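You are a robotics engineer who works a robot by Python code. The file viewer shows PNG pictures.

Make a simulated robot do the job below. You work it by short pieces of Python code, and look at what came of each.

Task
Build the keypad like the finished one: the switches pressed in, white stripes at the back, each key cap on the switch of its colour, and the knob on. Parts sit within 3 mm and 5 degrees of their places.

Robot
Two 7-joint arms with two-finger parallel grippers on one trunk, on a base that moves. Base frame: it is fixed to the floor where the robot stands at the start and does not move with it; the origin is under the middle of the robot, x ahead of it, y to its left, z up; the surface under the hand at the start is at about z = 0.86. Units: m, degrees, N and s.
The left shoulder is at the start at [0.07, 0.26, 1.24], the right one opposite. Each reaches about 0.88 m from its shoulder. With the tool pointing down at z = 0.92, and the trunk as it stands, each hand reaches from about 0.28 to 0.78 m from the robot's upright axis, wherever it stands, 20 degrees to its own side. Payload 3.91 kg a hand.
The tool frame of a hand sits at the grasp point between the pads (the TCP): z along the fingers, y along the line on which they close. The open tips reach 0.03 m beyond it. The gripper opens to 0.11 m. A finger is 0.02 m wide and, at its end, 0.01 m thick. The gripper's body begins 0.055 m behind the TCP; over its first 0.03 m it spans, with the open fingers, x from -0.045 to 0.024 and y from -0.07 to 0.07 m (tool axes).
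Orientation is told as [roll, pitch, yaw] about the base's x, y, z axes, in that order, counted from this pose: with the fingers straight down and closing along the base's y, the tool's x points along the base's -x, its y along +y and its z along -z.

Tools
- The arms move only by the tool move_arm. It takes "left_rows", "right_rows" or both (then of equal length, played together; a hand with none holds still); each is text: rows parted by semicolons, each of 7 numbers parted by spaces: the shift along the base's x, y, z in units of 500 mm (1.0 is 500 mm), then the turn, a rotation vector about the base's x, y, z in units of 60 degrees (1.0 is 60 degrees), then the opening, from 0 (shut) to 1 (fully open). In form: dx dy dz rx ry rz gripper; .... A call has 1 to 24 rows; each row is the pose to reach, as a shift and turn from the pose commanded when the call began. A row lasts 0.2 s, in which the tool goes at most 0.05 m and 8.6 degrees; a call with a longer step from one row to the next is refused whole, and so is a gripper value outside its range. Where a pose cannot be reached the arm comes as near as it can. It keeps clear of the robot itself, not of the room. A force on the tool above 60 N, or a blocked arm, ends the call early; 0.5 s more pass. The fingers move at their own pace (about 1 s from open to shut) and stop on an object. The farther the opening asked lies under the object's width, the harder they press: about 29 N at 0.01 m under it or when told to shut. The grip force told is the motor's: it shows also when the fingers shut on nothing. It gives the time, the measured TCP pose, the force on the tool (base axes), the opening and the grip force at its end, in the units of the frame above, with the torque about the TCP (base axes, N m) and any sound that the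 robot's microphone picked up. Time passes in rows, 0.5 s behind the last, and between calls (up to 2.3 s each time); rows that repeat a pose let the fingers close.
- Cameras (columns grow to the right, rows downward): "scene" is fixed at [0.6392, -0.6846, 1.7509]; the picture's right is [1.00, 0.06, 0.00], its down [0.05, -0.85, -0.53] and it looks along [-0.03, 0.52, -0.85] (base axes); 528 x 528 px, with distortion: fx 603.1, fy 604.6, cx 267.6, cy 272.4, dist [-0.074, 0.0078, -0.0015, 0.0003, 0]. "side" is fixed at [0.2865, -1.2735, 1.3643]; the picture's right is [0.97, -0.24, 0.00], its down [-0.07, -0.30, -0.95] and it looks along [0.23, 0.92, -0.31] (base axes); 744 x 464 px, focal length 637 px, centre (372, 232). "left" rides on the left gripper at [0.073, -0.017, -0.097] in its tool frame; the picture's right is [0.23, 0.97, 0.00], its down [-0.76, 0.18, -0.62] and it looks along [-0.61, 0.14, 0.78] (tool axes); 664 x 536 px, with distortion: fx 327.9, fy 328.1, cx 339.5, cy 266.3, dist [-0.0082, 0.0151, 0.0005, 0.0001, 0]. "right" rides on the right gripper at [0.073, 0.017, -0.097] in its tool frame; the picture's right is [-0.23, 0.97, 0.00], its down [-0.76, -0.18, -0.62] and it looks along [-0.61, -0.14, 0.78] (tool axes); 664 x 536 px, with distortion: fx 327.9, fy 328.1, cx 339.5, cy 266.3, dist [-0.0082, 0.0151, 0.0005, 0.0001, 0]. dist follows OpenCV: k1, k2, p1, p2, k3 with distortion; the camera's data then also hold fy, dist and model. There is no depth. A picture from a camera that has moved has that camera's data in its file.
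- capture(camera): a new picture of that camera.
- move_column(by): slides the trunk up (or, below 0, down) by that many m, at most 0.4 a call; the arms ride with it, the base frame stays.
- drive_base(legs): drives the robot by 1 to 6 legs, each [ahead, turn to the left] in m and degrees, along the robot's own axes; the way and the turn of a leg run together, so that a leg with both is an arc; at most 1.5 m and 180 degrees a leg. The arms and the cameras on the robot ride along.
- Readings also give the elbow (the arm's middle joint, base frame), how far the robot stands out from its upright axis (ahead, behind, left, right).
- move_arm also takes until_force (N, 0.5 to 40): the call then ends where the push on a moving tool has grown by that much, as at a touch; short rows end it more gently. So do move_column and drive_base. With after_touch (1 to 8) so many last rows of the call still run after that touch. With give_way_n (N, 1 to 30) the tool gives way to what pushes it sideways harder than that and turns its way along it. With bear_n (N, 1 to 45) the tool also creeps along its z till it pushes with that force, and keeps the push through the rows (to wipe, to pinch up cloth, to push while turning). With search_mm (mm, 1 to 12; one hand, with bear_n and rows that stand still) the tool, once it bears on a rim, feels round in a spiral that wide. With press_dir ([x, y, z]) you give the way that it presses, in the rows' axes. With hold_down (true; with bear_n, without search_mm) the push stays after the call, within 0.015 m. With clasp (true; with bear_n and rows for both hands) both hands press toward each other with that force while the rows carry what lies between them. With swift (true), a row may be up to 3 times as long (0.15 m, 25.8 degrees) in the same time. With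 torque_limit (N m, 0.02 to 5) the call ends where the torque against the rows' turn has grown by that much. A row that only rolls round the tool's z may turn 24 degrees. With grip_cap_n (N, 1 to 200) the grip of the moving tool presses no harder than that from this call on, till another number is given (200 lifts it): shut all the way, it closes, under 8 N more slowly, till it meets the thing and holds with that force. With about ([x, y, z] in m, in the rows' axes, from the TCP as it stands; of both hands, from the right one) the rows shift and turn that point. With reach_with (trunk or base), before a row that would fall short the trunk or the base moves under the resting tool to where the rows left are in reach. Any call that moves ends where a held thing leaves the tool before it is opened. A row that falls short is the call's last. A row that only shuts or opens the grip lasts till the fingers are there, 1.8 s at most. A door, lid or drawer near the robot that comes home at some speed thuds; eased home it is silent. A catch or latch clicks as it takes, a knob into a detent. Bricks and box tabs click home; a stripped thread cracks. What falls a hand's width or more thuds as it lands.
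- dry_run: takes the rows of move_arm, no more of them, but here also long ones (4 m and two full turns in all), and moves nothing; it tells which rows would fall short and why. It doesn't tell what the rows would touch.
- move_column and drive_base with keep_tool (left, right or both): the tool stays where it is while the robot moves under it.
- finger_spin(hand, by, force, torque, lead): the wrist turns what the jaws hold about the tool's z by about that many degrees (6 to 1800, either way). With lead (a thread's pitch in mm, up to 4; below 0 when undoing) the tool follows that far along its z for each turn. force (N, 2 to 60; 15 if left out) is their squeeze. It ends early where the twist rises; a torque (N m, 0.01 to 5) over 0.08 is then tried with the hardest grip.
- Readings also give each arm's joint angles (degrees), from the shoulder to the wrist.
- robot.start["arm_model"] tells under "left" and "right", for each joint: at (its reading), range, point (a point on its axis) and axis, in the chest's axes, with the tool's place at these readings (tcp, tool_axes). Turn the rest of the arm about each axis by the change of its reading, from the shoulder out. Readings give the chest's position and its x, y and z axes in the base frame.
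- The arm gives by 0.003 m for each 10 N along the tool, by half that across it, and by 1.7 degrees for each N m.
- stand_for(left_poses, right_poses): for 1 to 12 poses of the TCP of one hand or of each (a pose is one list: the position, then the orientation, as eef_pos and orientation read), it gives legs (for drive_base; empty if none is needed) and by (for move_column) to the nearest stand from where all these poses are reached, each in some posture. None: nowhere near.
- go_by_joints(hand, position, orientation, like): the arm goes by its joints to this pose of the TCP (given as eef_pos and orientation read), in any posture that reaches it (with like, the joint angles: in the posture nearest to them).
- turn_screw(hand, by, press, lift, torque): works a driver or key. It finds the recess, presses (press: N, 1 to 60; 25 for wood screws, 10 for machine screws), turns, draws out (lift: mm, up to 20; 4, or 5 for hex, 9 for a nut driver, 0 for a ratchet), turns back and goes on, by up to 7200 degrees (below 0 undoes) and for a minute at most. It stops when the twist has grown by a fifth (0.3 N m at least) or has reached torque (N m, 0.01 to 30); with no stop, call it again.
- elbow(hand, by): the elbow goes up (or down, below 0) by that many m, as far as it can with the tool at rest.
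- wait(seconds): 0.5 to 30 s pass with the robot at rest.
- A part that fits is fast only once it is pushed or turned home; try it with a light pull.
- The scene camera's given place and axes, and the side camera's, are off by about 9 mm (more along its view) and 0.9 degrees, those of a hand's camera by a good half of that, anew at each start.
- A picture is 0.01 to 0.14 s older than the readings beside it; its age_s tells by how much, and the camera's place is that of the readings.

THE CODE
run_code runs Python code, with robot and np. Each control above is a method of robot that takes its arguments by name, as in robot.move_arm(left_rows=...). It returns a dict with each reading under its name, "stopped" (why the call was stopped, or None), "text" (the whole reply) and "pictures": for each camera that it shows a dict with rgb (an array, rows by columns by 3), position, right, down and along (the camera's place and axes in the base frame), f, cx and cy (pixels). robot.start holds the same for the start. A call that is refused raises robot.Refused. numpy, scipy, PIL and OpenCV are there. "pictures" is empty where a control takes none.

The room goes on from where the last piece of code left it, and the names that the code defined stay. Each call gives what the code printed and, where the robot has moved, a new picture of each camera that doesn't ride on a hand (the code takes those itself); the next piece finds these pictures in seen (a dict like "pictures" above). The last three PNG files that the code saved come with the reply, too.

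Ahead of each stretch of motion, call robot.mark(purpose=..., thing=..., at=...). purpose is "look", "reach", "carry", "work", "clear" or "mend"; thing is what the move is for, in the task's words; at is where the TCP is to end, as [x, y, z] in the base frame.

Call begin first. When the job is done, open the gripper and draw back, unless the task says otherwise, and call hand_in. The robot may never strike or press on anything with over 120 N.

Request:
begin()

```text
The code runs in /workdir/runs/start0.
clock: 0.0
left_eef_pos: [0.4325, 0.4171, 1.1687]
left_orientation: [0.0, 0.1, 0.0]
left_ft_force: [-0.2, -0.4, 0.3]
left_wrist_torque: [-0.01, 0.0, -0.02]
left_grip_width: 0.11
left_grip_force: 0.1
left_joint angles: [-27.4, 131.8, 35.4, 114.9, -73.3, 32.7, 142.4]
left_elbow: [0.2139, 0.532, 1.4649]
right_eef_pos: [0.4556, -0.4384, 1.1918]
right_orientation: [0.0, -0.1, 0.0]
right_ft_force: [1.2, -0.3, 0.0]
right_wrist_torque: [0.01, 0.0, 0.03]
right_grip_width: 0.1102
right_grip_force: 0.1
right_joint angles: [-23.5, 139.1, 23.3, 106.7, -65.5, 38.8, 136.1]
right_elbow: [0.2173, -0.4971, 1.5]
trunk travel left (down, up): [-0.75, 0.19]
robot x, y, heading: [-0.0009, 0.0027, 0.2]
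stands out: [0.51, 0.284, 0.614, 0.581]
chest position: [0.0012, 0.0004, 1.2404]
chest axes: [[1.0, 0.0, -0.0001], [0.0, 1.0, 0.0], [0.0001, 0.0, 1.0]]
at 0 s; pictures: scene, side
```

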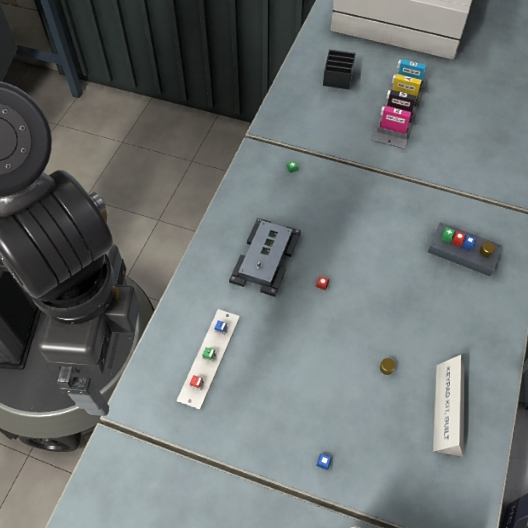

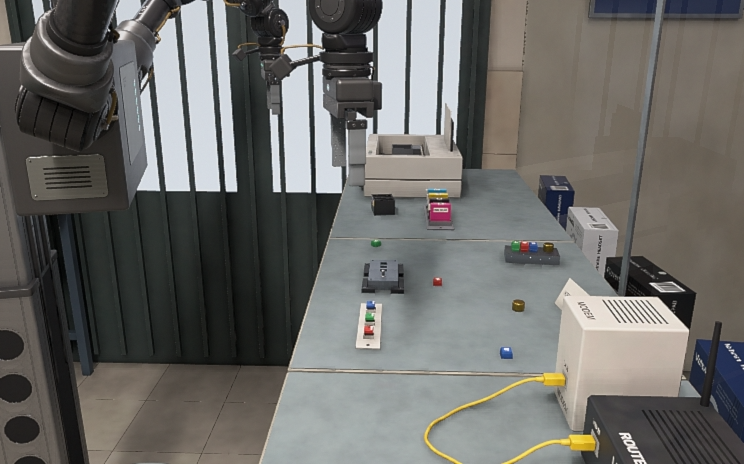

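```python
from PIL import Image
import cv2, os, pickle
print(robot.start.keys())
P=robot.start['pictures']
for k,v in P.items(): print(k,{a:(b if a!='rgb' else b.shape) for a,b in v.items()})
def crop(rgb,box,s,name):
    im=Image.fromarray(rgb).crop(box); im=im.resize((im.width*s,im.height*s),Image.BICUBIC); im.save(name)
crop(P['scene']['rgb'],(160,140,528,490),3,'a.png')
L=robot.capture(camera='left'); R=robot.capture(camera='right')
print(L.keys())
Image.fromarray(L['pictures']['left']['rgb']).save('l.png')
Image.fromarray(R['pictures']['right']['rgb']).save('r.png')
print({a:(b if a!='rgb' else b.shape) for a,b in R['pictures']['right'].items()})
print(robot.start['arm_model'])
```

```text
dict_keys(['stopped', 'text', 'clock', 'left_eef_pos', 'left_orientation', 'left_ft_force', 'left_wrist_torque', 'left_grip_width', 'left_grip_force', 'left_joint angles', 'left_elbow', 'right_eef_pos', 'right_orientation', 'right_ft_force', 'right_wrist_torque', 'right_grip_width', 'right_grip_force', 'right_joint angles', 'right_elbow', 'trunk travel left (down, up)', 'robot x, y, heading', 'stands out', 'chest position', 'chest axes', 'pictures', 'arm_model'])
scene {'position': array([ 0.6392, -0.6846,  1.7509]), 'right': array([0.9979, 0.0645, 0.    ]), 'down': array([ 0.0549, -0.8493, -0.525 ]), 'along': array([-0.0339,  0.5239, -0.8511]), 'f': 603.1, 'cx': 267.6, 'cy': 272.4, 'fy': 604.6, 'dist': array([-0.074 ,  0.0078, -0.0015,  0.0003,  0.    ]), 'model': 'radial', 'age_s': 0.093, 'rgb': (528, 528, 3)}
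right {'position': array([ 0.3838, -0.4231,  1.2904]), 'right': array([ 0.2289,  0.9734, -0.0017]), 'down': array([ 0.7612, -0.178 ,  0.6236]), 'along': array([ 0.6067, -0.1441, -0.7818]), 'f': 327.9, 'cx': 339.5, 'cy': 266.3, 'fy': 328.1, 'dist': array([-0.0082,  0.0151,  0.0005,  0.0001,  0.    ]), 'model': 'radial', 'age_s': 0.095, 'rgb': (536, 664, 3)}
left {'position': array([0.3593, 0.4011, 1.2662]), 'right': array([-2.268e-01,  9.739e-01,  4.000e-04]), 'down': array([0.7609, 0.177 , 0.6243]), 'along': array([ 0.608 ,  0.1419, -0.7811]), 'f': 327.9, 'cx': 339.5, 'cy': 266.3, 'fy': 328.1, 'dist': array([-0.0082,  0.0151,  0.0005,  0.0001,  0.    ]), 'model': 'radial', 'age_s': 0.106, 'rgb': (536, 664, 3)}
side {'position': array([ 0.2865, -1.2735,  1.3643]), 'right': array([ 0.97 , -0.243,  0.   ]), 'down': array([-0.0746, -0.2977, -0.9517]), 'along': array([ 0.2313,  0.9232, -0.3069]), 'f': 637.4, 'cx': 372.0, 'cy': 232.0, 'age_s': 0.104, 'rgb': (464, 744, 3)}
dict_keys(['stopped', 'text', 'taken', 'pictures'])
{'position': array([ 0.3838, -0.4231,  1.2904]), 'right': array([ 0.2289,  0.9734, -0.0017]), 'down': array([ 0.7612, -0.178 ,  0.6236]), 'along': array([ 0.6067, -0.1441, -0.7818]), 'f': 327.9, 'cx': 339.5, 'cy': 266.3, 'fy': 328.1, 'dist': array([-0.0082,  0.0151,  0.0005,  0.0001,  0.    ]), 'model': 'radial', 'age_s': 0.095, 'rgb': (536, 664, 3)}
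{'left': {'at': [-27.42, 131.78, 35.41, 114.89, -73.32, 32.68, 142.41], 'range': [[-66.0, 170.0], [-23.0, 147.0], [-147.0, 147.0], [2.0, 144.0], [-84.0, 84.0], [-115.0, 115.0], [-172.0, 172.0]], 'point': [[0.0698, 0.1878, 0.0001], [0.0698, 0.2601, 0.0001], [0.1047, 0.3448, 0.0672], [0.2145, 0.5303, 0.2242], [0.3994, 0.3922, 0.1849], [0.4326, 0.4177, 0.1196], [0.4326, 0.4177, 0.0646]], 'axis': [[0.0, -1.0, 0.0], [0.8877, 0.0, -0.4605], [-0.3068, -0.7457, -0.5915], [0.2345, 0.5431, -0.8063], [-0.6666, -0.5139, -0.54], [-0.6105, 0.792, -0.0001], [-0.0002, 0.0, 1.0]], 'slides': [False, False, False, False, False, False, False], 'tcp': [0.4326, 0.4177, -0.0704], 'tool_axes': [[-1.0, -0.0006, -0.0002], [-0.0006, 1.0, 0.0], [0.0002, 0.0, -1.0]]}, 'right': {'at': [-23.53, 139.12, 23.27, 106.73, -65.46, 38.78, 136.07], 'range': [[-66.0, 170.0], [-23.0, 147.0], [-147.0, 147.0], [2.0, 144.0], [-84.0, 84.0], [-115.0, 115.0], [-172.0, 172.0]], 'point': [[0.0698, -0.1878, 0.0001], [0.0698, -0.2602, 0.0001], [0.1041, -0.3344, 0.0788], [0.2133, -0.4985, 0.2584], [0.4207, -0.4052, 0.2027], [0.4557, -0.4389, 0.1423], [0.4557, -0.4389, 0.0873]], 'axis': [[0.0, -1.0, 0.0], [-0.9169, 0.0, 0.3991], [0.3017, -0.6544, 0.6933], [-0.1223, 0.6946, 0.7089], [0.5611, -0.5408, 0.6267], [0.6939, 0.7201, 0.0001], [0.0003, -0.0002, -1.0]], 'slides': [False, False, False, False, False, False, False], 'tcp': [0.4558, -0.439, -0.0477], 'tool_axes': [[-1.0, 0.0002, -0.0003], [0.0002, 1.0, -0.0002], [0.0003, -0.0002, -1.0]]}}
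at 0 s; pictures: a.png, l.png, r.png
```

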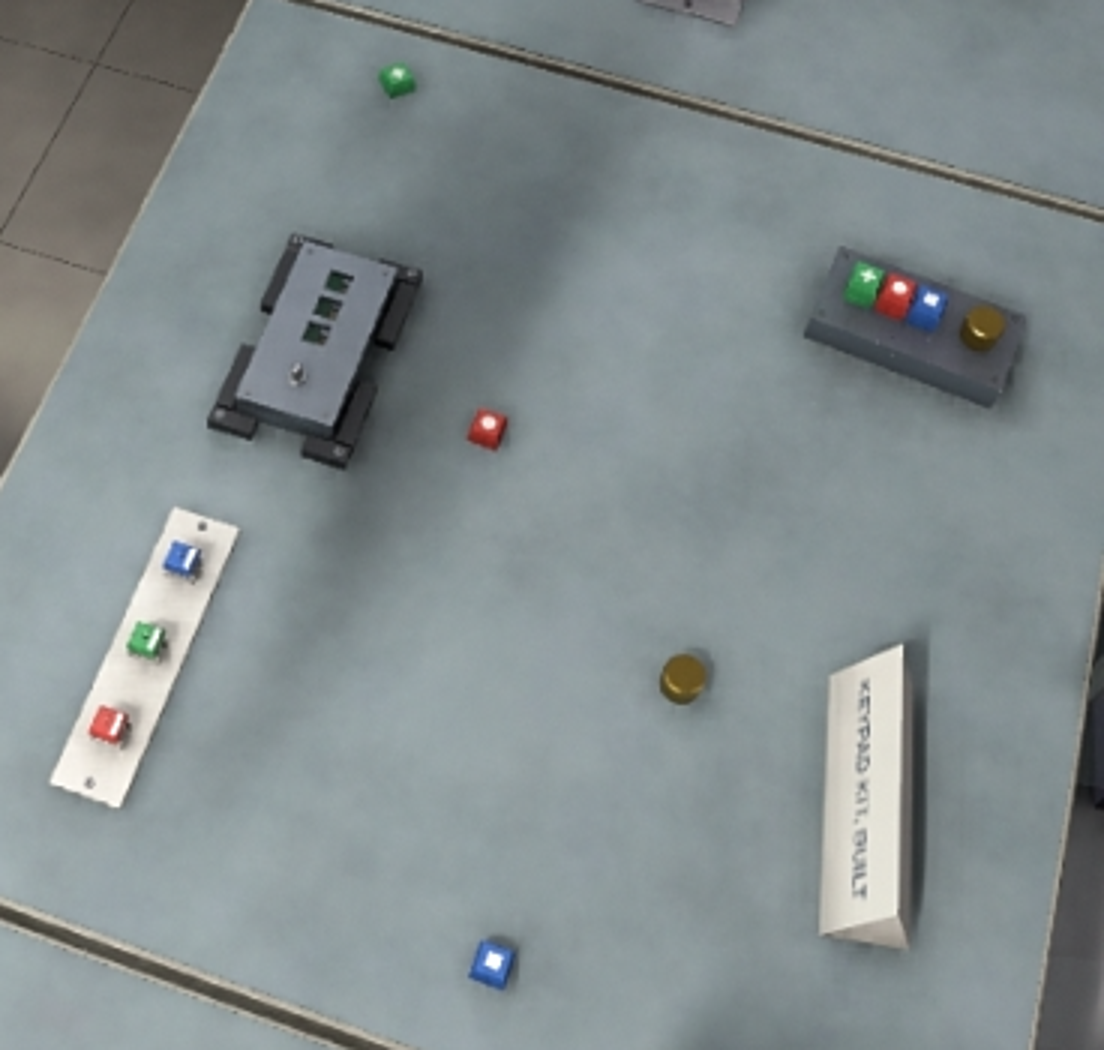

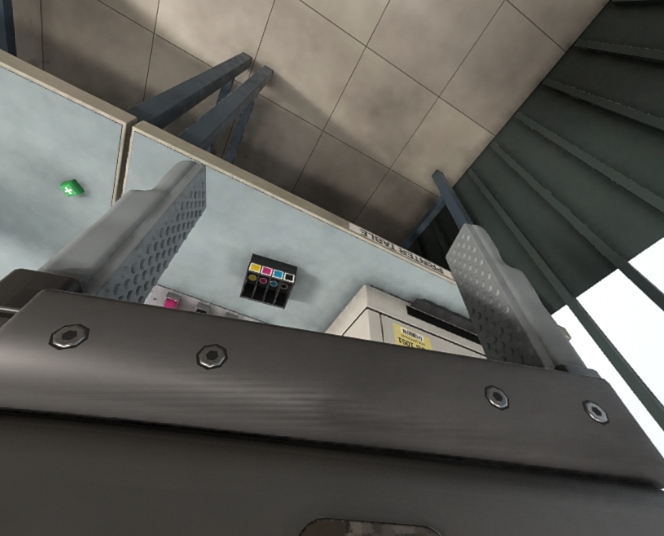

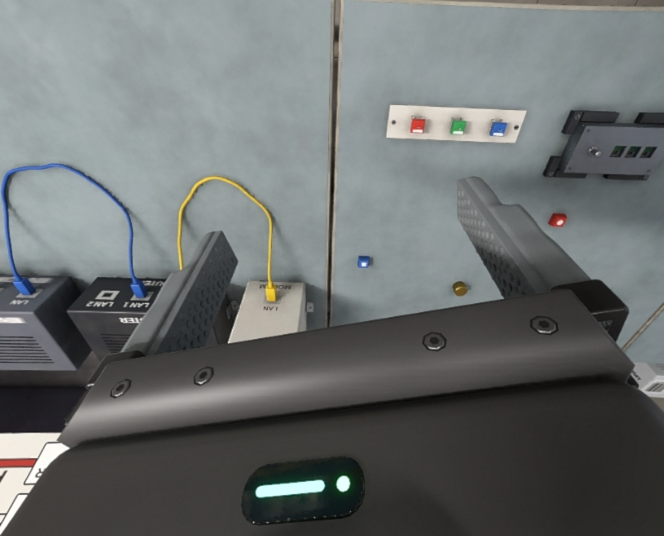

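```python
from scipy.spatial.transform import Rotation as Rot
from scipy.optimize import least_squares
np.set_printoptions(precision=4,suppress=True,linewidth=150)
def Kof(c): return np.array([[c['f'],0,c['cx']],[0,c.get('fy',c['f']),c['cy']],[0,0,1.]])
def Dof(c): return np.array(c.get('dist',np.zeros(5)),float)
def Rof(c):
    M=np.array([c['right'],c['down'],c['along']],float); u,s,vt=np.linalg.svd(M); return u@vt
def ray(c,uv):
    p=cv2.undistortPoints(np.array([[uv]],float),Kof(c),Dof(c))[0,0]
    d=Rof(c).T@np.array([p[0],p[1],1.]); return d/np.linalg.norm(d)
def onz(c,uv,z):
    d=ray(c,uv); o=np.array(c['position']); return o+d*(z-o[2])/d[2]
def proj(c,X):
    X=np.atleast_2d(np.array(X,float)); Xc=(X-c['position'])@Rof(c).T
    p,_=cv2.projectPoints(Xc,np.zeros(3),np.zeros(3),Kof(c),Dof(c)); return p[:,0]
def tri(obs):
    A=np.zeros((3,3));b=np.zeros(3)
    for c,uv in obs:
        d=ray(c,uv);M=np.eye(3)-np.outer(d,d);A+=M;b+=M@c['position']
    X=np.linalg.solve(A,b); return X,[np.round(proj(c,X)[0]-uv,1) for c,uv in obs]
S0=P['scene'];D0=P['side'];R0=R['pictures']['right'];L0=L['pictures']['left']
crop(R0['rgb'],(370,80,664,310),4,'a.png')
crop(D0['rgb'],(340,220,600,370),5,'b.png')
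crop(S0['rgb'],(415,205,515,290),10,'c.png')
for n,a,b,c in [('redsw',(196.3,381),(369.5,329),(417.5,126)),('grsw',(208.5,353),(370,316.5),(458,127)),('blsw',(220.5,326),(371,304),(498,129)),('redcap',(322.5,282.5),(437.5,281.5),(558,220)),('bluecap',(324.5,461),(506,352),(363.5,262)),('knob',(387.5,366),(518,305),(460,289))]:
    print(n,tri([(S0,a),(D0,b),(R0,c)]), onz(S0,a,0.868),onz(R0,c,0.868))
print('green',tri([(S0,(292.5,166.5)),(D0,(376,243)),(L0,(71,188))]))
```

```text
redsw (array([ 0.5107, -0.3591,  0.895 ]), [array([-0. ,  1.9]), array([-0.4, -0.4]), array([2., 0.])]) [ 0.5062 -0.3457  0.868 ] [ 0.5187 -0.3571  0.868 ]
grsw (array([ 0.5232, -0.3126,  0.8942]), [array([-0.4,  2.2]), array([-0.3, -0.2]), array([2.8, 0.3])]) [ 0.5198 -0.2974  0.868 ] [ 0.5313 -0.3086  0.868 ]
blsw (array([ 0.5365, -0.2666,  0.8953]), [array([-0.7,  2.6]), array([-0.2,  0.1]), array([4. , 0.8])]) [ 0.5339 -0.2485  0.868 ] [ 0.545  -0.2606  0.868 ]
redcap (array([ 0.6964, -0.1673,  0.8805]), [array([-0.9,  2.3]), array([-0.6,  1.2]), array([4. , 2.6])]) [ 0.6987 -0.1552  0.868 ] [ 0.6998 -0.1661  0.868 ]
bluecap (array([ 0.7059, -0.4595,  0.8785]), [array([-0.4,  0.2]), array([-0.5,  0.6]), array([0.5, 1. ])]) [ 0.7073 -0.4565  0.868 ] [ 0.7118 -0.4608  0.868 ]
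knob (array([ 0.8004, -0.3091,  0.881 ]), [array([-0.7,  1. ]), array([-0.6,  1.1]), array([1.5, 1.8])]) [ 0.8039 -0.3017  0.868 ] [ 0.8087 -0.3079  0.868 ]
green (array([0.6335, 0.1003, 0.8715]), [array([-1.5, -0.9]), array([-2.8,  3.5]), array([-1.4,  9.2])])
at 0 s; pictures: a.png, b.png, c.png
```

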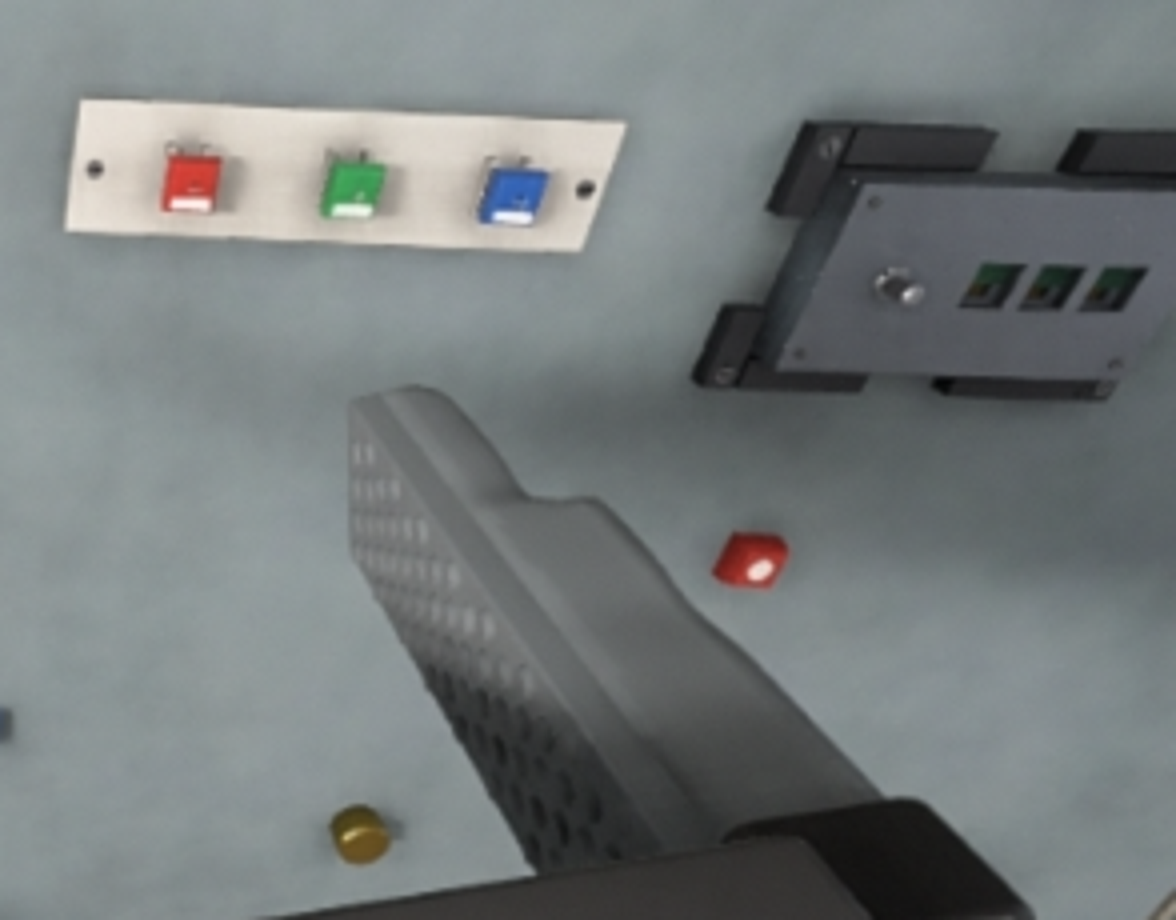

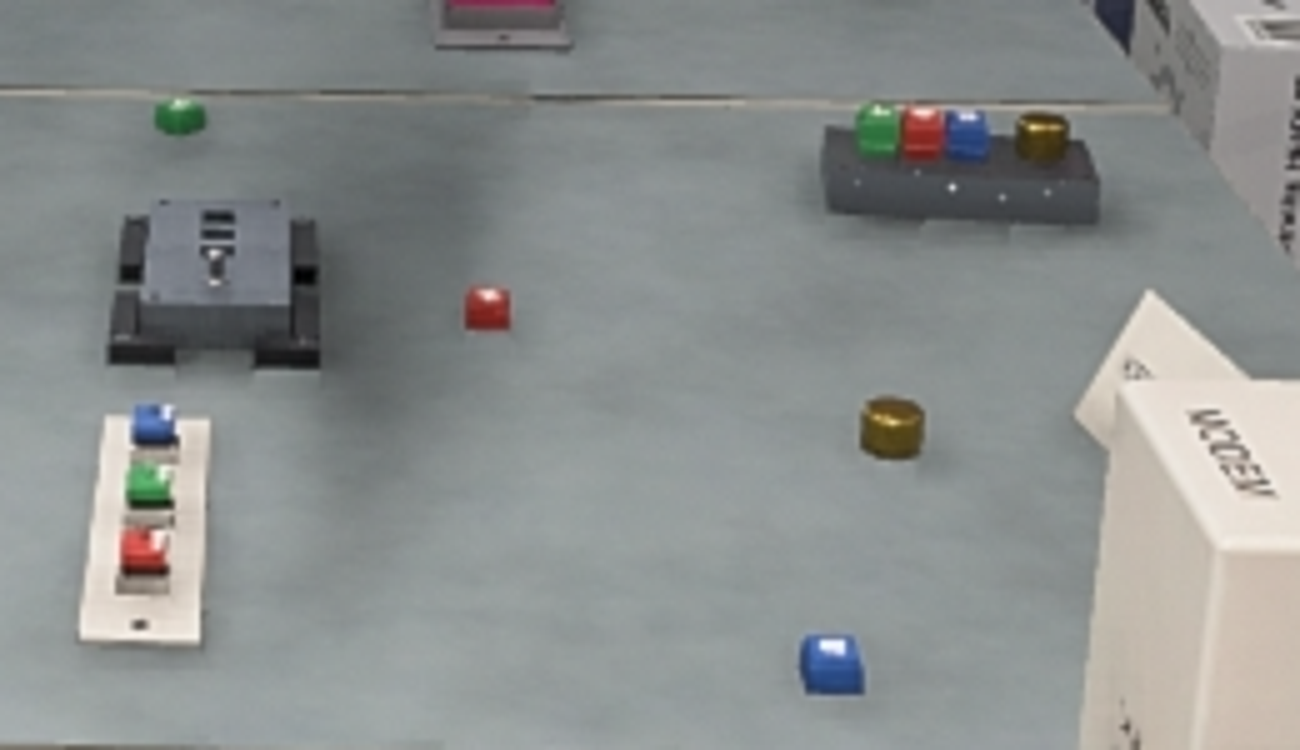

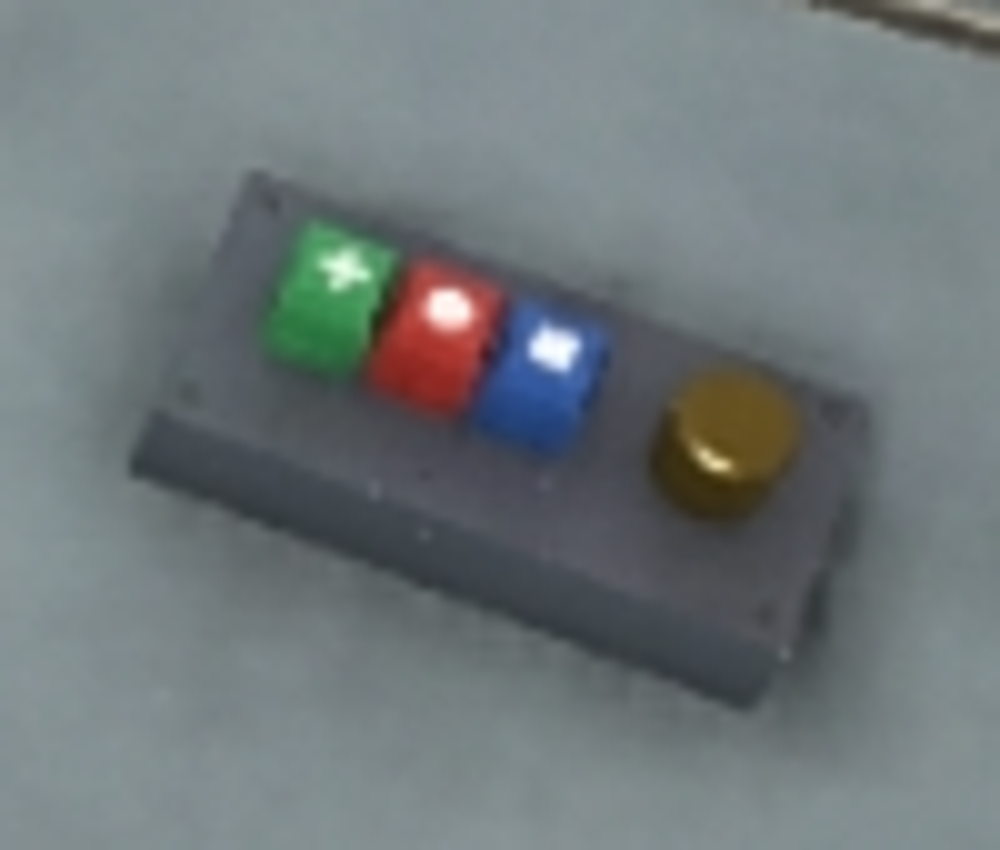

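```python
for n,a,b,c in [('shaft',(259,264.5),(383.3,272),(596.5,152.5)),('h1',(265.5,251),(383.5,270),(618,151.5)),('h2',(269.3,242.5),(383.5,266.6),(633,151.8)),('h3',(273,234),(383.6,263.4),(648.5,152.2))]:
    print(n,tri([(S0,a),(D0,b),(R0,c)]))
poses=[[0.51,-0.36,0.915,0,0,74.4],[0.536,-0.266,0.915,0,0,74.4],[0.61,-0.09,0.92,0,0,74.4],[0.696,-0.167,0.895,0,0,74.4],[0.706,-0.46,0.895,0,0,80],[0.803,-0.309,0.895,0,0,74.4],[0.633,0.10,0.895,0,0,74.4],[0.633,0.10,0.895,0,0,110],[0.803,-0.309,0.98,0,0,74.4],[0.51,-0.36,1.0,0,0,74.4]]
print(robot.stand_for(right_poses=poses))
print(robot.stand_for(right_poses=poses[:5]+poses[6:8]))
```

```text
shaft (array([ 0.5888, -0.1555,  0.9068]), [array([-1.2,  2.4]), array([-0.3,  1.1]), array([5.5, 2.4])])
h1 (array([ 0.5978, -0.1239,  0.8982]), [array([-0.9,  3.1]), array([-0.2,  1. ]), array([7. , 1.9])])
h2 (array([ 0.6028, -0.106 ,  0.898 ]), [array([-1.1,  3.1]), array([-0.1,  1.2]), array([7.5, 2.1])])
h3 (array([ 0.6081, -0.0875,  0.8975]), [array([-1.1,  3.1]), array([-0.1,  1.2]), array([7.9, 2.1])])
{'stopped': None, 'text': 'legs: [[0.0, 18.4], [0.2372, 0.0], [0.0, -18.4]]\nby: 0.0', 'legs': [[0.0, 18.4], [0.2372, 0.0], [0.0, -18.4]], 'by': 0.0, 'pictures': {}}
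{'stopped': None, 'text': 'legs: [[0.15, 0.0]]\nby: -0.1', 'legs': [[0.15, 0.0]], 'by': -0.1, 'pictures': {}}
at 0 s; pictures: scene, side
```

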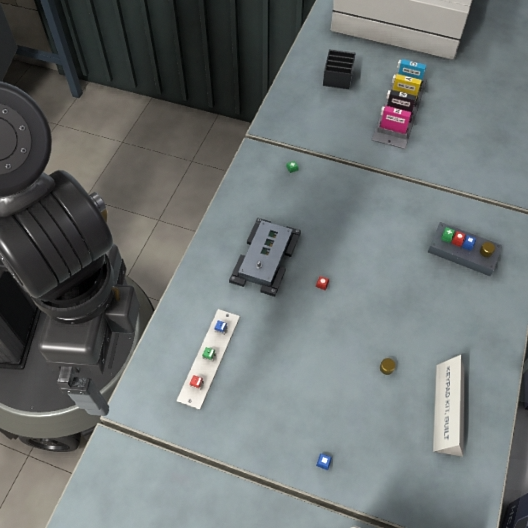

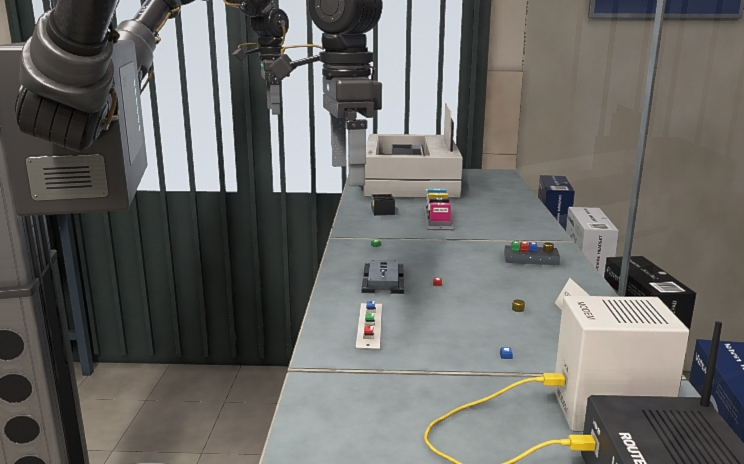

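```python
AM=robot.start['arm_model']['right']
def fk(q):
    T=np.eye(4)
    for i in range(7):
        a=np.array(AM['axis'][i]);a=a/np.linalg.norm(a);p=np.array(AM['point'][i])
        Rr=Rot.from_rotvec(a*np.radians(q[i]-AM['at'][i])).as_matrix()
        Ti=np.eye(4);Ti[:3,:3]=Rr;Ti[:3,3]=p-Rr@p;T=T@Ti
        if i==2: el=(T@np.r_[AM['point'][3],1])[:3]
    return (T@np.r_[AM['tcp'],1])[:3],T[:3,:3]@np.array(AM['tool_axes']).T,el
B0=np.diag([-1.,1,-1])
def Rtool(rpy): return Rot.from_euler('xyz',rpy,degrees=True).as_matrix()@B0
lo,hi=np.array(AM['range']).T
def ik(p,yaw,q0):
    Rt=Rtool([0,0,yaw])
    def f(q):
        x,Rr,_=fk(q); return np.r_[(x-p)*1000,Rot.from_matrix(Rr@Rt.T).as_rotvec()*300,(q-q0)*0.002]
    s=least_squares(f,np.clip(q0,lo+4,hi-4),bounds=(lo+3,hi-3)); return s.x,np.linalg.norm(s.fun[:6])
e1=onz(S0,(246,137),0.87);e2=onz(S0,(101,421),0.87);print(e1,e2,np.degrees(np.arctan2(*(e1-e2)[:2])))
n=np.array([(e1-e2)[1],-(e1-e2)[0]]);n/=np.linalg.norm(n);print('edge dist',n@e1[:2])
q0=np.array(AM['at']);q0[6]-=74
for dx,dz in [(0.15,-0.1),(0.15,0),(0.18,0),(0.18,-0.1),(0.2,0)]:
    print('stand',dx,dz)
    for p in poses:
        q,e=ik(np.array(p[:3])-[dx,0,1.24+dz],p[5],q0); print('  ',p,np.round(q),round(e,1),np.round(fk(q)[2]+[dx,0,1.24+dz],2))
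```

```text
[0.5406 0.1712 0.87  ] [ 0.3709 -0.4202  0.87  ] 16.00969662583822
edge dist 0.47238923641114283
stand 0.15 -0.1
   [0.51, -0.36, 0.915, 0, 0, 74.4] [-41. 134.  26. 139. -51.   4.  91.] 0.0 [ 0.42 -0.52  1.33]
   [0.536, -0.266, 0.915, 0, 0, 74.4] [-56. 144.  49. 137. -57.   5. 108.] 0.0 [ 0.5  -0.46  1.3 ]
   [0.61, -0.09, 0.92, 0, 0, 74.4] [-63. 144.  66. 128. -57.  10. 108.] 119.9 [ 0.51 -0.46  1.28]
   [0.696, -0.167, 0.895, 0, 0, 74.4] [-63. 144.  56. 114. -55.  11.  92.] 97.9 [ 0.51 -0.46  1.27]
   [0.706, -0.46, 0.895, 0, 0, 80] [-57. 142.  24.  88. -47.  27.  55.] 0.0 [ 0.49 -0.48  1.28]
   [0.803, -0.309, 0.895, 0, 0, 74.4] [-63. 144.  46.  90. -53.  19.  70.] 80.0 [ 0.51 -0.46  1.27]
   [0.633, 0.1, 0.895, 0, 0, 74.4] [-63. 144.  66. 129. -43.   7. 110.] 276.0 [ 0.51 -0.46  1.28]
   [0.633, 0.1, 0.895, 0, 0, 110] [-63. 144.  66. 129. -43.   7.  75.] 276.0 [ 0.51 -0.46  1.28]
   [0.803, -0.309, 0.98, 0, 0, 74.4] [-63. 144.  60.  84. -70.  21.  63.] 65.1 [ 0.51 -0.46  1.27]
   [0.51, -0.36, 1.0, 0, 0, 74.4] [-26. 134.  27. 139. -55.  20.  91.] 0.0 [ 0.36 -0.52  1.38]
stand 0.15 0
   [0.51, -0.36, 0.915, 0, 0, 74.4] [-61. 135.  26. 133. -45. -11.  87.] 0.0 [ 0.47 -0.52  1.35]
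   [0.536, -0.266, 0.915, 0, 0, 74.4] [-63. 144.  34. 133. -44.  -8.  99.] 31.3 [ 0.51 -0.47  1.36]
   [0.61, -0.09, 0.92, 0, 0, 74.4] [-63. 144.  50. 128. -43.   1. 102.] 155.5 [ 0.51 -0.46  1.37]
   [0.696, -0.167, 0.895, 0, 0, 74.4] [-63. 144.  41. 116. -40.   4.  90.] 139.7 [ 0.51 -0.47  1.36]
   [0.706, -0.46, 0.895, 0, 0, 80] [-63. 144.  13.  91. -27.  20.  62.] 27.5 [ 0.51 -0.48  1.35]
   [0.803, -0.309, 0.895, 0, 0, 74.4] [-63. 144.  32.  96. -36.  14.  74.] 121.7 [ 0.51 -0.47  1.36]
   [0.633, 0.1, 0.895, 0, 0, 74.4] [-63. 144.  54. 130. -35.   1. 105.] 310.9 [ 0.51 -0.46  1.37]
   [0.633, 0.1, 0.895, 0, 0, 110] [-63. 144.  54. 130. -35.   1.  70.] 310.9 [ 0.51 -0.46  1.37]
   [0.803, -0.309, 0.98, 0, 0, 74.4] [-63. 144.  43.  91. -50.  18.  70.] 84.7 [ 0.51 -0.47  1.36]
   [0.51, -0.36, 1.0, 0, 0, 74.4] [-44. 134.  26. 139. -50.   1.  91.] 0.0 [ 0.43 -0.52  1.42]
stand 0.18 0
   [0.51, -0.36, 0.915, 0, 0, 74.4] [-61. 133.  24. 139. -45. -16.  89.] 0.0 [ 0.5  -0.53  1.35]
   [0.536, -0.266, 0.915, 0, 0, 74.4] [-63. 144.  33. 138. -43. -12. 101.] 30.4 [ 0.54 -0.47  1.36]
   [0.61, -0.09, 0.92, 0, 0, 74.4] [-63. 144.  50. 132. -44.  -0. 104.] 151.1 [ 0.54 -0.46  1.37]
   [0.696, -0.167, 0.895, 0, 0, 74.4] [-63. 144.  41. 119. -40.   3.  92.] 129.8 [ 0.54 -0.47  1.36]
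   [0.706, -0.46, 0.895, 0, 0, 80] [-63. 144.  11.  94. -26.  17.  63.] 11.1 [ 0.54 -0.48  1.35]
   [0.803, -0.309, 0.895, 0, 0, 74.4] [-63. 144.  32.  98. -37.  13.  75.] 104.3 [ 0.54 -0.47  1.36]
   [0.633, 0.1, 0.895, 0, 0, 74.4] [-63. 144.  55. 132. -36.   1. 107.] 306.7 [ 0.54 -0.46  1.37]
   [0.633, 0.1, 0.895, 0, 0, 110] [-63. 144.  55. 132. -36.   1.  71.] 306.7 [ 0.54 -0.46  1.37]
   [0.803, -0.309, 0.98, 0, 0, 74.4] [-63. 144.  44.  94. -52.  18.  72.] 65.9 [ 0.54 -0.47  1.36]
   [0.51, -0.36, 1.0, 0, 0, 74.4] [-39. 144.   8. 141. -32.  -1.  89.] 11.8 [ 0.47 -0.48  1.46]
stand 0.18 -0.1
   [0.51, -0.36, 0.915, 0, 0, 74.4] [-35. 144.   8. 141. -33.   2.  89.] 13.8 [ 0.45 -0.48  1.37]
   [0.536, -0.266, 0.915, 0, 0, 74.4] [-55. 144.  48. 141. -56.   5. 111.] 10.1 [ 0.52 -0.46  1.31]
   [0.61, -0.09, 0.92, 0, 0, 74.4] [-63. 144.  67. 132. -58.  10. 112.] 115.1 [ 0.54 -0.46  1.28]
   [0.696, -0.167, 0.895, 0, 0, 74.4] [-63. 144.  57. 118. -56.  10.  95.] 87.2 [ 0.54 -0.46  1.27]
   [0.706, -0.46, 0.895, 0, 0, 80] [-54. 138.  23.  95. -48.  23.  57.] 0.0 [ 0.5  -0.5   1.29]
   [0.803, -0.309, 0.895, 0, 0, 74.4] [-63. 144.  46.  93. -55.  18.  71.] 61.0 [ 0.54 -0.46  1.27]
   [0.633, 0.1, 0.895, 0, 0, 74.4] [-63. 144.  67. 131. -44.   7. 113.] 271.6 [ 0.54 -0.46  1.28]
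   [0.633, 0.1, 0.895, 0, 0, 110] [-63. 144.  67. 131. -44.   7.  77.] 271.6 [ 0.54 -0.46  1.28]
   [0.803, -0.309, 0.98, 0, 0, 74.4] [-63. 144.  61.  87. -73.  21.  65.] 45.5 [ 0.54 -0.46  1.27]
   [0.51, -0.36, 1.0, 0, 0, 74.4] [-18. 144.  10. 141. -40.  20.  90.] 12.6 [ 0.38 -0.48  1.42]
stand 0.2 0
   [0.51, -0.36, 0.915, 0, 0, 74.4] [-57. 144.   6. 141. -26. -19.  87.] 3.0 [ 0.54 -0.48  1.38]
   [0.536, -0.266, 0.915, 0, 0, 74.4] [-63. 144.  32. 141. -43. -14. 103.] 31.3 [ 0.56 -0.47  1.36]
   [0.61, -0.09, 0.92, 0, 0, 74.4] [-63. 144.  50. 134. -44.  -1. 106.] 149.0 [ 0.56 -0.46  1.37]
   [0.696, -0.167, 0.895, 0, 0, 74.4] [-63. 144.  41. 122. -40.   1.  93.] 124.1 [ 0.56 -0.47  1.36]
   [0.706, -0.46, 0.895, 0, 0, 80] [-63. 144.  10.  97. -26.  16.  64.] 0.9 [ 0.56 -0.48  1.35]
   [0.803, -0.309, 0.895, 0, 0, 74.4] [-63. 144.  31. 100. -37.  12.  76.] 93.3 [ 0.56 -0.47  1.36]
   [0.633, 0.1, 0.895, 0, 0, 74.4] [-63. 144.  55. 134. -36.   0. 108.] 304.6 [ 0.56 -0.46  1.37]
   [0.633, 0.1, 0.895, 0, 0, 110] [-63. 144.  55. 134. -36.   0.  73.] 304.6 [ 0.56 -0.46  1.37]
   [0.803, -0.309, 0.98, 0, 0, 74.4] [-63. 144.  44.  96. -53.  17.  74.] 53.8 [ 0.56 -0.47  1.36]
   [0.51, -0.36, 1.0, 0, 0, 74.4] [-38. 144.   5. 141. -30.   0.  87.] 27.2 [ 0.48 -0.48  1.46]
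at 0 s; pictures: none, as the robot has not moved
```

```python
rng=np.random.default_rng(0)
def ikall(p,yaw,n=14):
    Rt=Rtool([0,0,yaw]);out=[]
    mid=(lo+hi)/2;half=(hi-lo)/2
    def f(q):
        x,Rr,_=fk(q); return np.r_[(x-p)*1000,Rot.from_matrix(Rr@Rt.T).as_rotvec()*300,((q-mid)/half)**3*0.3]
    for k in range(n):
        s=least_squares(f,rng.uniform(lo+5,hi-5),bounds=(lo+1,hi-1),max_nfev=60)
        out.append((round(np.linalg.norm(s.fun[:6]),1),tuple(np.round(s.x).astype(int).tolist()),round(np.min(np.minimum(s.x-lo,hi-s.x)))))
    out=sorted(set(out)); return out
for dx,dz in [(0.15,-0.1)]:
    for p in [poses[i] for i in (0,2,4,5,6)]:
        o=ikall(np.array(p[:3])-[dx,0,1.24+dz],p[5]); print(p)
        for a in o[:4]: print('    ',a,np.round(fk(np.array(a[1]))[2]+[dx,0,1.24+dz],2))
def rowstr(rows): return '; '.join(' '.join('%.5f'%v for v in r) for r in rows)
p0=np.array(robot.start['right_eef_pos'])
def row(p,yaw,g=0.3): return np.r_[(np.array(p)-p0)/0.5,0,0,yaw/60,g]
print(robot.dry_run(right_rows=rowstr([row([0.523,-0.312,0.96],74.4),row([0.523,-0.312,0.915],74.4),row([0.608,-0.088,0.95],74.4),row([0.608,-0.088,0.92],74.4)]))['text'])
```

```text
[0.51, -0.36, 0.915, 0, 0, 74.4]
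     (np.float64(0.0), (-42, 133, 28, 139, -53, 4, 92), 5) [ 0.42 -0.53  1.32]
     (np.float64(0.0), (123, -17, 126, 139, 51, 4, 82), 5) [ 0.54 -0.17  1.33]
     (np.float64(0.0), (123, 58, -126, 140, -73, 6, 93), 4) [ 0.42 -0.57  1.25]
     (np.float64(0.0), (126, -14, 131, 139, 45, 4, 82), 5) [ 0.53 -0.19  1.34]
[0.61, -0.09, 0.92, 0, 0, 74.4]
     (np.float64(0.0), (115, 11, -116, 112, -61, 15, 115), 23) [ 0.57 -0.31  1.29]
     (np.float64(107.9), (-65, 146, 68, 126, -59, 10, 108), 1) [ 0.52 -0.45  1.27]
     (np.float64(137.3), (124, -22, 146, 104, 62, 23, 127), 1) [ 0.53 -0.13  1.32]
     (np.float64(157.7), (20, -8, -22, 113, 0, -114, -51), 1) [ 0.37 -0.2   0.8 ]
[0.706, -0.46, 0.895, 0, 0, 80]
     (np.float64(0.0), (-59, 139, 31, 87, -53, 25, 52), 7) [ 0.49 -0.5   1.27]
     (np.float64(0.0), (-58, 140, 28, 87, -51, 25, 53), 7) [ 0.49 -0.49  1.28]
     (np.float64(0.0), (111, -2, 125, 86, 57, 23, 105), 21) [ 0.58 -0.27  1.26]
     (np.float64(0.0), (111, 47, -127, 83, -71, 17, 44), 13) [ 0.48 -0.52  1.22]
[0.803, -0.309, 0.895, 0, 0, 74.4]
     (np.float64(0.0), (104, -12, 123, 61, 69, 26, 145), 11) [ 0.59 -0.21  1.21]
     (np.float64(0.0), (104, 22, -123, 60, -71, 25, 55), 13) [ 0.57 -0.38  1.21]
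     (np.float64(0.0), (105, 21, -128, 62, -68, 27, 57), 16) [ 0.57 -0.37  1.22]
     (np.float64(0.0), (105, 21, -127, 62, -68, 27, 57), 16) [ 0.57 -0.37  1.22]
[0.633, 0.1, 0.895, 0, 0, 74.4]
     (np.float64(0.0), (104, -17, -109, 75, -71, 19, 109), 6) [ 0.57 -0.12  1.22]
     (np.float64(0.0), (104, -17, -108, 75, -72, 19, 108), 6) [ 0.56 -0.12  1.22]
     (np.float64(0.0), (106, -17, -111, 76, -69, 21, 110), 6) [ 0.56 -0.12  1.23]
     (np.float64(209.1), (97, -22, 146, 36, 79, 35, 171), 1) [ 0.58 -0.13  1.16]
right hand would fall short: row 2, 3, 4 (row 2: joint 1, 2 at its end (1 is at the shoulder); short by 0.034 m and 0.0 degrees; another posture of the arm reaches the last pose; with reach_with the robot looks for a place from which the rows are in reach)
at 0 s; pictures: scene, side
```

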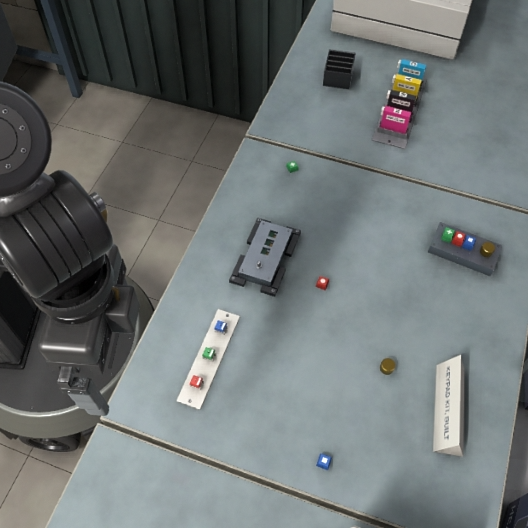

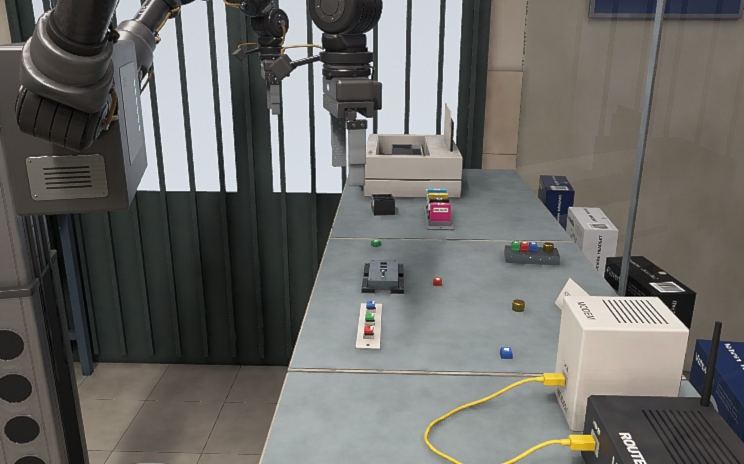

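```python
mid=(lo+hi)/2;half=(hi-lo)/2
def ikn(p,yaw,q0=np.array([115,11,-116,112,-61,15,100.])):
    Rt=Rtool([0,0,yaw])
    def f(q):
        x,Rr,_=fk(q); m=np.minimum(q-lo,hi-q)
        return np.r_[(x-p)*1000,Rot.from_matrix(Rr@Rt.T).as_rotvec()*300,np.exp(-m/10)*0.5]
    s=least_squares(f,q0,bounds=(lo+.5,hi-.5),max_nfev=50); return s.x,np.linalg.norm(s.fun[:6]),np.min(np.minimum(s.x-lo,hi-s.x))
def inbase(p,a,th,dz):
    t=np.radians(th); c=np.array([a*np.sinc(t/np.pi),a*(1-np.cos(t))/t if th else 0,1.24+dz])
    return Rot.from_euler('z',-t).apply(np.array(p[:3])-c),p[5]-th
test=poses+[[0.523,-0.312,1.05,0,0,74.4],[0.633,0.10,0.97,0,0,110]]
for a,th,dz in [(0.15,0,-0.1),(0.15,0,0),(0.13,0,-0.1),(0.15,8,-0.1),(0.15,8,0),(0.17,10,0),(0.15,10,-0.05),(0.13,10,-0.1),(0.17,15,0)]:
    res=[ikn(*inbase(p,a,th,dz)) for p in test]
    print((a,th,dz),[ (round(r[2]) if r[1]<1 else 'X%d'%r[1]) for r in res])
print('printer',onz(S0,(331,31),0.87),onz(S0,(455,58),0.87),'wall',onz(S0,(150,97),0),onz(S0,(240,120),0))
print('modem',onz(R0,(246,281),1.0),onz(R0,(306,281),1.0), tri([(R0,(305,281)),(D0,(565,297))]),tri([(R0,(246,281)),(D0,(585,329))]))
print('legs',onz(L0,(245,58),0),onz(L0,(265,72),0))
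```

```text
(0.15, 0, -0.1) [4, 7, 27, 23, 15, 17, 6, 6, 14, 5, 8, 6]
(0.15, 0, 0) [10, 12, 26, 24, 21, 21, 5, 5, 18, 5, 4, 6]
(0.13, 0, -0.1) [9, 11, 26, 23, 15, 16, 5, 5, 11, 9, 12, 5]
(0.15, 8, -0.1) ['X5', 'X2', 22, 21, 11, 17, 17, 17, 12, 'X5', 1, 17]
(0.15, 8, 0) [6, 6, 24, 23, 19, 21, 16, 16, 17, 'X3', 'X9', 17]
(0.17, 10, 0) [1, 1, 20, 23, 18, 21, 19, 19, 17, 'X23', 'X31', 19]
(0.15, 10, -0.05) [1, 1, 21, 22, 14, 19, 19, 19, 14, 'X13', 'X12', 20]
(0.13, 10, -0.1) [1, 2, 24, 21, 11, 16, 19, 19, 11, 1, 4, 19]
(0.17, 15, 0) [1, 'X12', 15, 22, 16, 21, 25, 25, 15, 'X45', 'X44', 26]
printer [0.7081 0.5193 0.87  ] [0.9866 0.4458 0.87  ] wall [0.0213 1.2217 0.    ] [0.4109 1.1091 0.    ]
modem [ 0.6056 -0.5888  1.    ] [ 0.6217 -0.52    1.    ] (array([ 0.7038, -0.5471,  0.9771]), [array([ 0.8, 35.8]), array([-28.8,  22.2])]) (array([ 0.6864, -0.6292,  0.9718]), [array([ 0.8, 33.8]), array([-30.5,  22.9])])
legs [0.5631 0.1307 0.    ] [0.5882 0.198  0.    ]
at 0 s; pictures: none, as the robot has not moved
```

```python
for a,th,dz in [(0.135,3,0),(0.125,3,0),(0.14,4,0)]:
    res=[ikn(*inbase(p,a,th,dz)) for p in test]
    print((a,th,dz),[ (round(r[2]) if r[1]<1 else 'X%d'%r[1]) for r in res])
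qs=np.array(AM['at'])
for tp in ([0.43,-0.36,1.13],[0.45,-0.38,1.15]):
    q1,e,m=ikn(np.array(tp)-[0,0,1.24],71); print(tp,np.round(q1),e,m)
    for t in np.linspace(0,1,9):
        x,Rr,el=fk(qs+(q1-qs)*t); print('   ',np.round(x+[0,0,1.24],2),np.round(Rr[:,2],2),np.round(el+[0,0,1.24],2))
crop(D0['rgb'],(530,260,744,464),4,'a.png');crop(R0['rgb'],(200,240,400,360),5,'b.png')
```

```text
(0.135, 3, 0) [11, 13, 25, 24, 21, 21, 9, 9, 17, 6, 5, 9]
(0.125, 3, 0) [13, 15, 25, 24, 21, 20, 8, 8, 17, 8, 7, 9]
(0.14, 4, 0) [10, 11, 25, 24, 20, 21, 10, 10, 18, 4, 3, 11]
[0.43, -0.36, 1.13] [ 142.   47. -133.  123.  -71.   27.   86.] 0.0003499915644693751 12.585625087211355
    [ 0.46 -0.44  1.19] [ 0. -0. -1.] [ 0.21 -0.5   1.5 ]
    [ 0.39 -0.53  1.19] [ 0.11  0.1  -0.99] [ 0.11 -0.56  1.47]
    [ 0.35 -0.56  1.15] [ 0.18  0.26 -0.95] [ 0.05 -0.6   1.4 ]
    [ 0.34 -0.53  1.09] [ 0.2   0.45 -0.87] [ 0.04 -0.63  1.32]
    [ 0.37 -0.46  1.05] [ 0.14  0.59 -0.79] [ 0.08 -0.64  1.25]
    [ 0.4  -0.39  1.04] [ 0.03  0.63 -0.78] [ 0.15 -0.63  1.23]
    [ 0.41 -0.33  1.05] [-0.07  0.53 -0.84] [ 0.22 -0.61  1.27]
    [ 0.42 -0.32  1.08] [-0.08  0.31 -0.95] [ 0.26 -0.57  1.34]
    [ 0.43 -0.36  1.13] [ 0.  0. -1.] [ 0.25 -0.52  1.44]
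[0.45, -0.38, 1.15] [ 144.   47. -135.  115.  -73.   30.   78.] 0.0005711806390161759 10.550413470114592
    [ 0.46 -0.44  1.19] [ 0. -0. -1.] [ 0.21 -0.5   1.5 ]
    [ 0.39 -0.53  1.2 ] [ 0.11  0.1  -0.99] [ 0.11 -0.56  1.47]
    [ 0.35 -0.56  1.15] [ 0.19  0.27 -0.94] [ 0.05 -0.6   1.4 ]
    [ 0.35 -0.54  1.09] [ 0.21  0.46 -0.86] [ 0.04 -0.63  1.32]
    [ 0.37 -0.47  1.05] [ 0.15  0.6  -0.78] [ 0.08 -0.64  1.25]
    [ 0.41 -0.4   1.04] [ 0.03  0.64 -0.77] [ 0.16 -0.63  1.23]
    [ 0.43 -0.35  1.06] [-0.07  0.54 -0.84] [ 0.23 -0.6   1.27]
    [ 0.44 -0.34  1.09] [-0.09  0.31 -0.95] [ 0.26 -0.57  1.35]
    [ 0.45 -0.38  1.15] [ 0.  0. -1.] [ 0.25 -0.52  1.45]
at 0 s; pictures: a.png, b.png
```

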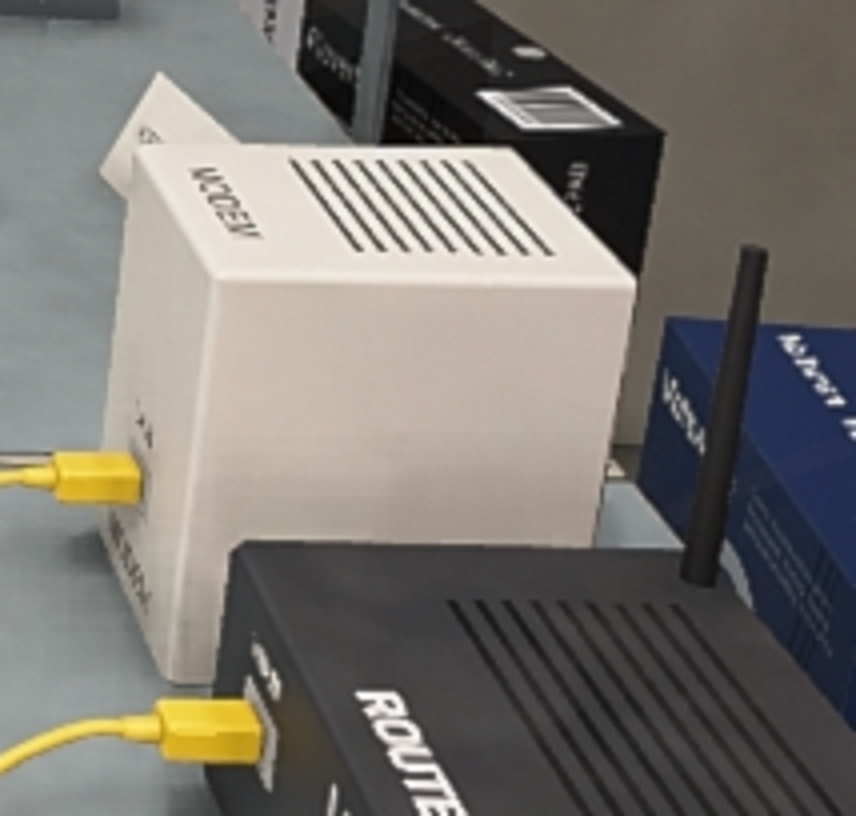

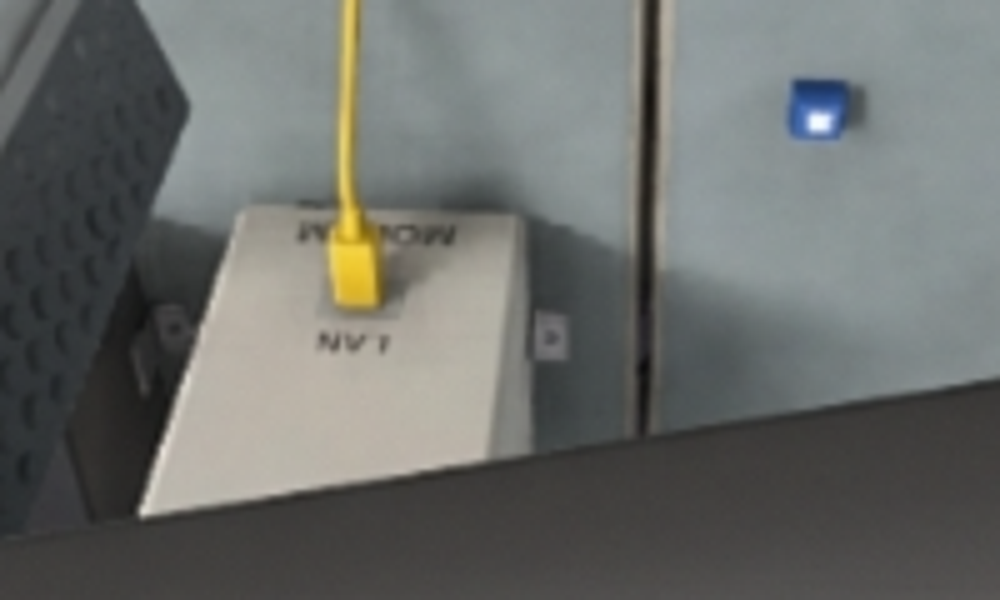

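```python
VIEWS={'R0':R0}
robot.mark(purpose='reach',thing='green switch',at=[0.523,-0.312,0.915])
r=robot.drive_base(legs=[[0.125,3]])
print(r['text'])
ch=np.array(r['chest position']);cA=np.array(r['chest axes'])
hd=r['robot x, y, heading'][2]
def tochest(p,yaw): return Rot.from_euler('z',-hd,degrees=True).apply(np.array(p)-ch),yaw-hd
q1,e,m=ikn(*tochest([0.54,-0.325,1.09],74.2)); print(q1,e,m)
```

```text
clock: 2.0
left_eef_pos: [0.5355, 0.4432, 1.17]
left_orientation: [0.0, 0.1, 3.0]
left_ft_force: [-0.9, -0.1, 0.1]
left_wrist_torque: [0.01, -0.02, 0.02]
left_grip_width: 0.11
left_grip_force: 0.1
left_joint angles: [-27.4, 131.8, 35.4, 114.9, -73.3, 32.7, 142.4]
left_elbow: [0.3106, 0.5452, 1.4639]
right_eef_pos: [0.6024, -0.412, 1.1929]
right_orientation: [0.0, -0.2, 3.0]
right_ft_force: [-0.5, -0.9, 0.2]
right_wrist_torque: [-0.02, 0.01, 0.0]
right_grip_width: 0.1102
right_grip_force: 0.1
right_joint angles: [-23.5, 139.1, 23.3, 106.7, -65.5, 38.8, 136.1]
right_elbow: [0.3663, -0.4839, 1.4957]
trunk travel left (down, up): [-0.75, 0.19]
robot x, y, heading: [0.126, 0.0052, 3.1]
stands out: [0.509, 0.284, 0.614, 0.581]
chest position: [0.1232, 0.0035, 1.2395]
chest axes: [[0.9986, 0.0524, 0.0009], [-0.0524, 0.9986, 0.0], [-0.0009, -0.0001, 1.0]]
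[ 137.7525   50.4934 -131.2322  131.7179  -69.867    20.0242   92.9843] 0.0005800633247736341 12.282094902918459
at 2 s; pictures: scene, side
```

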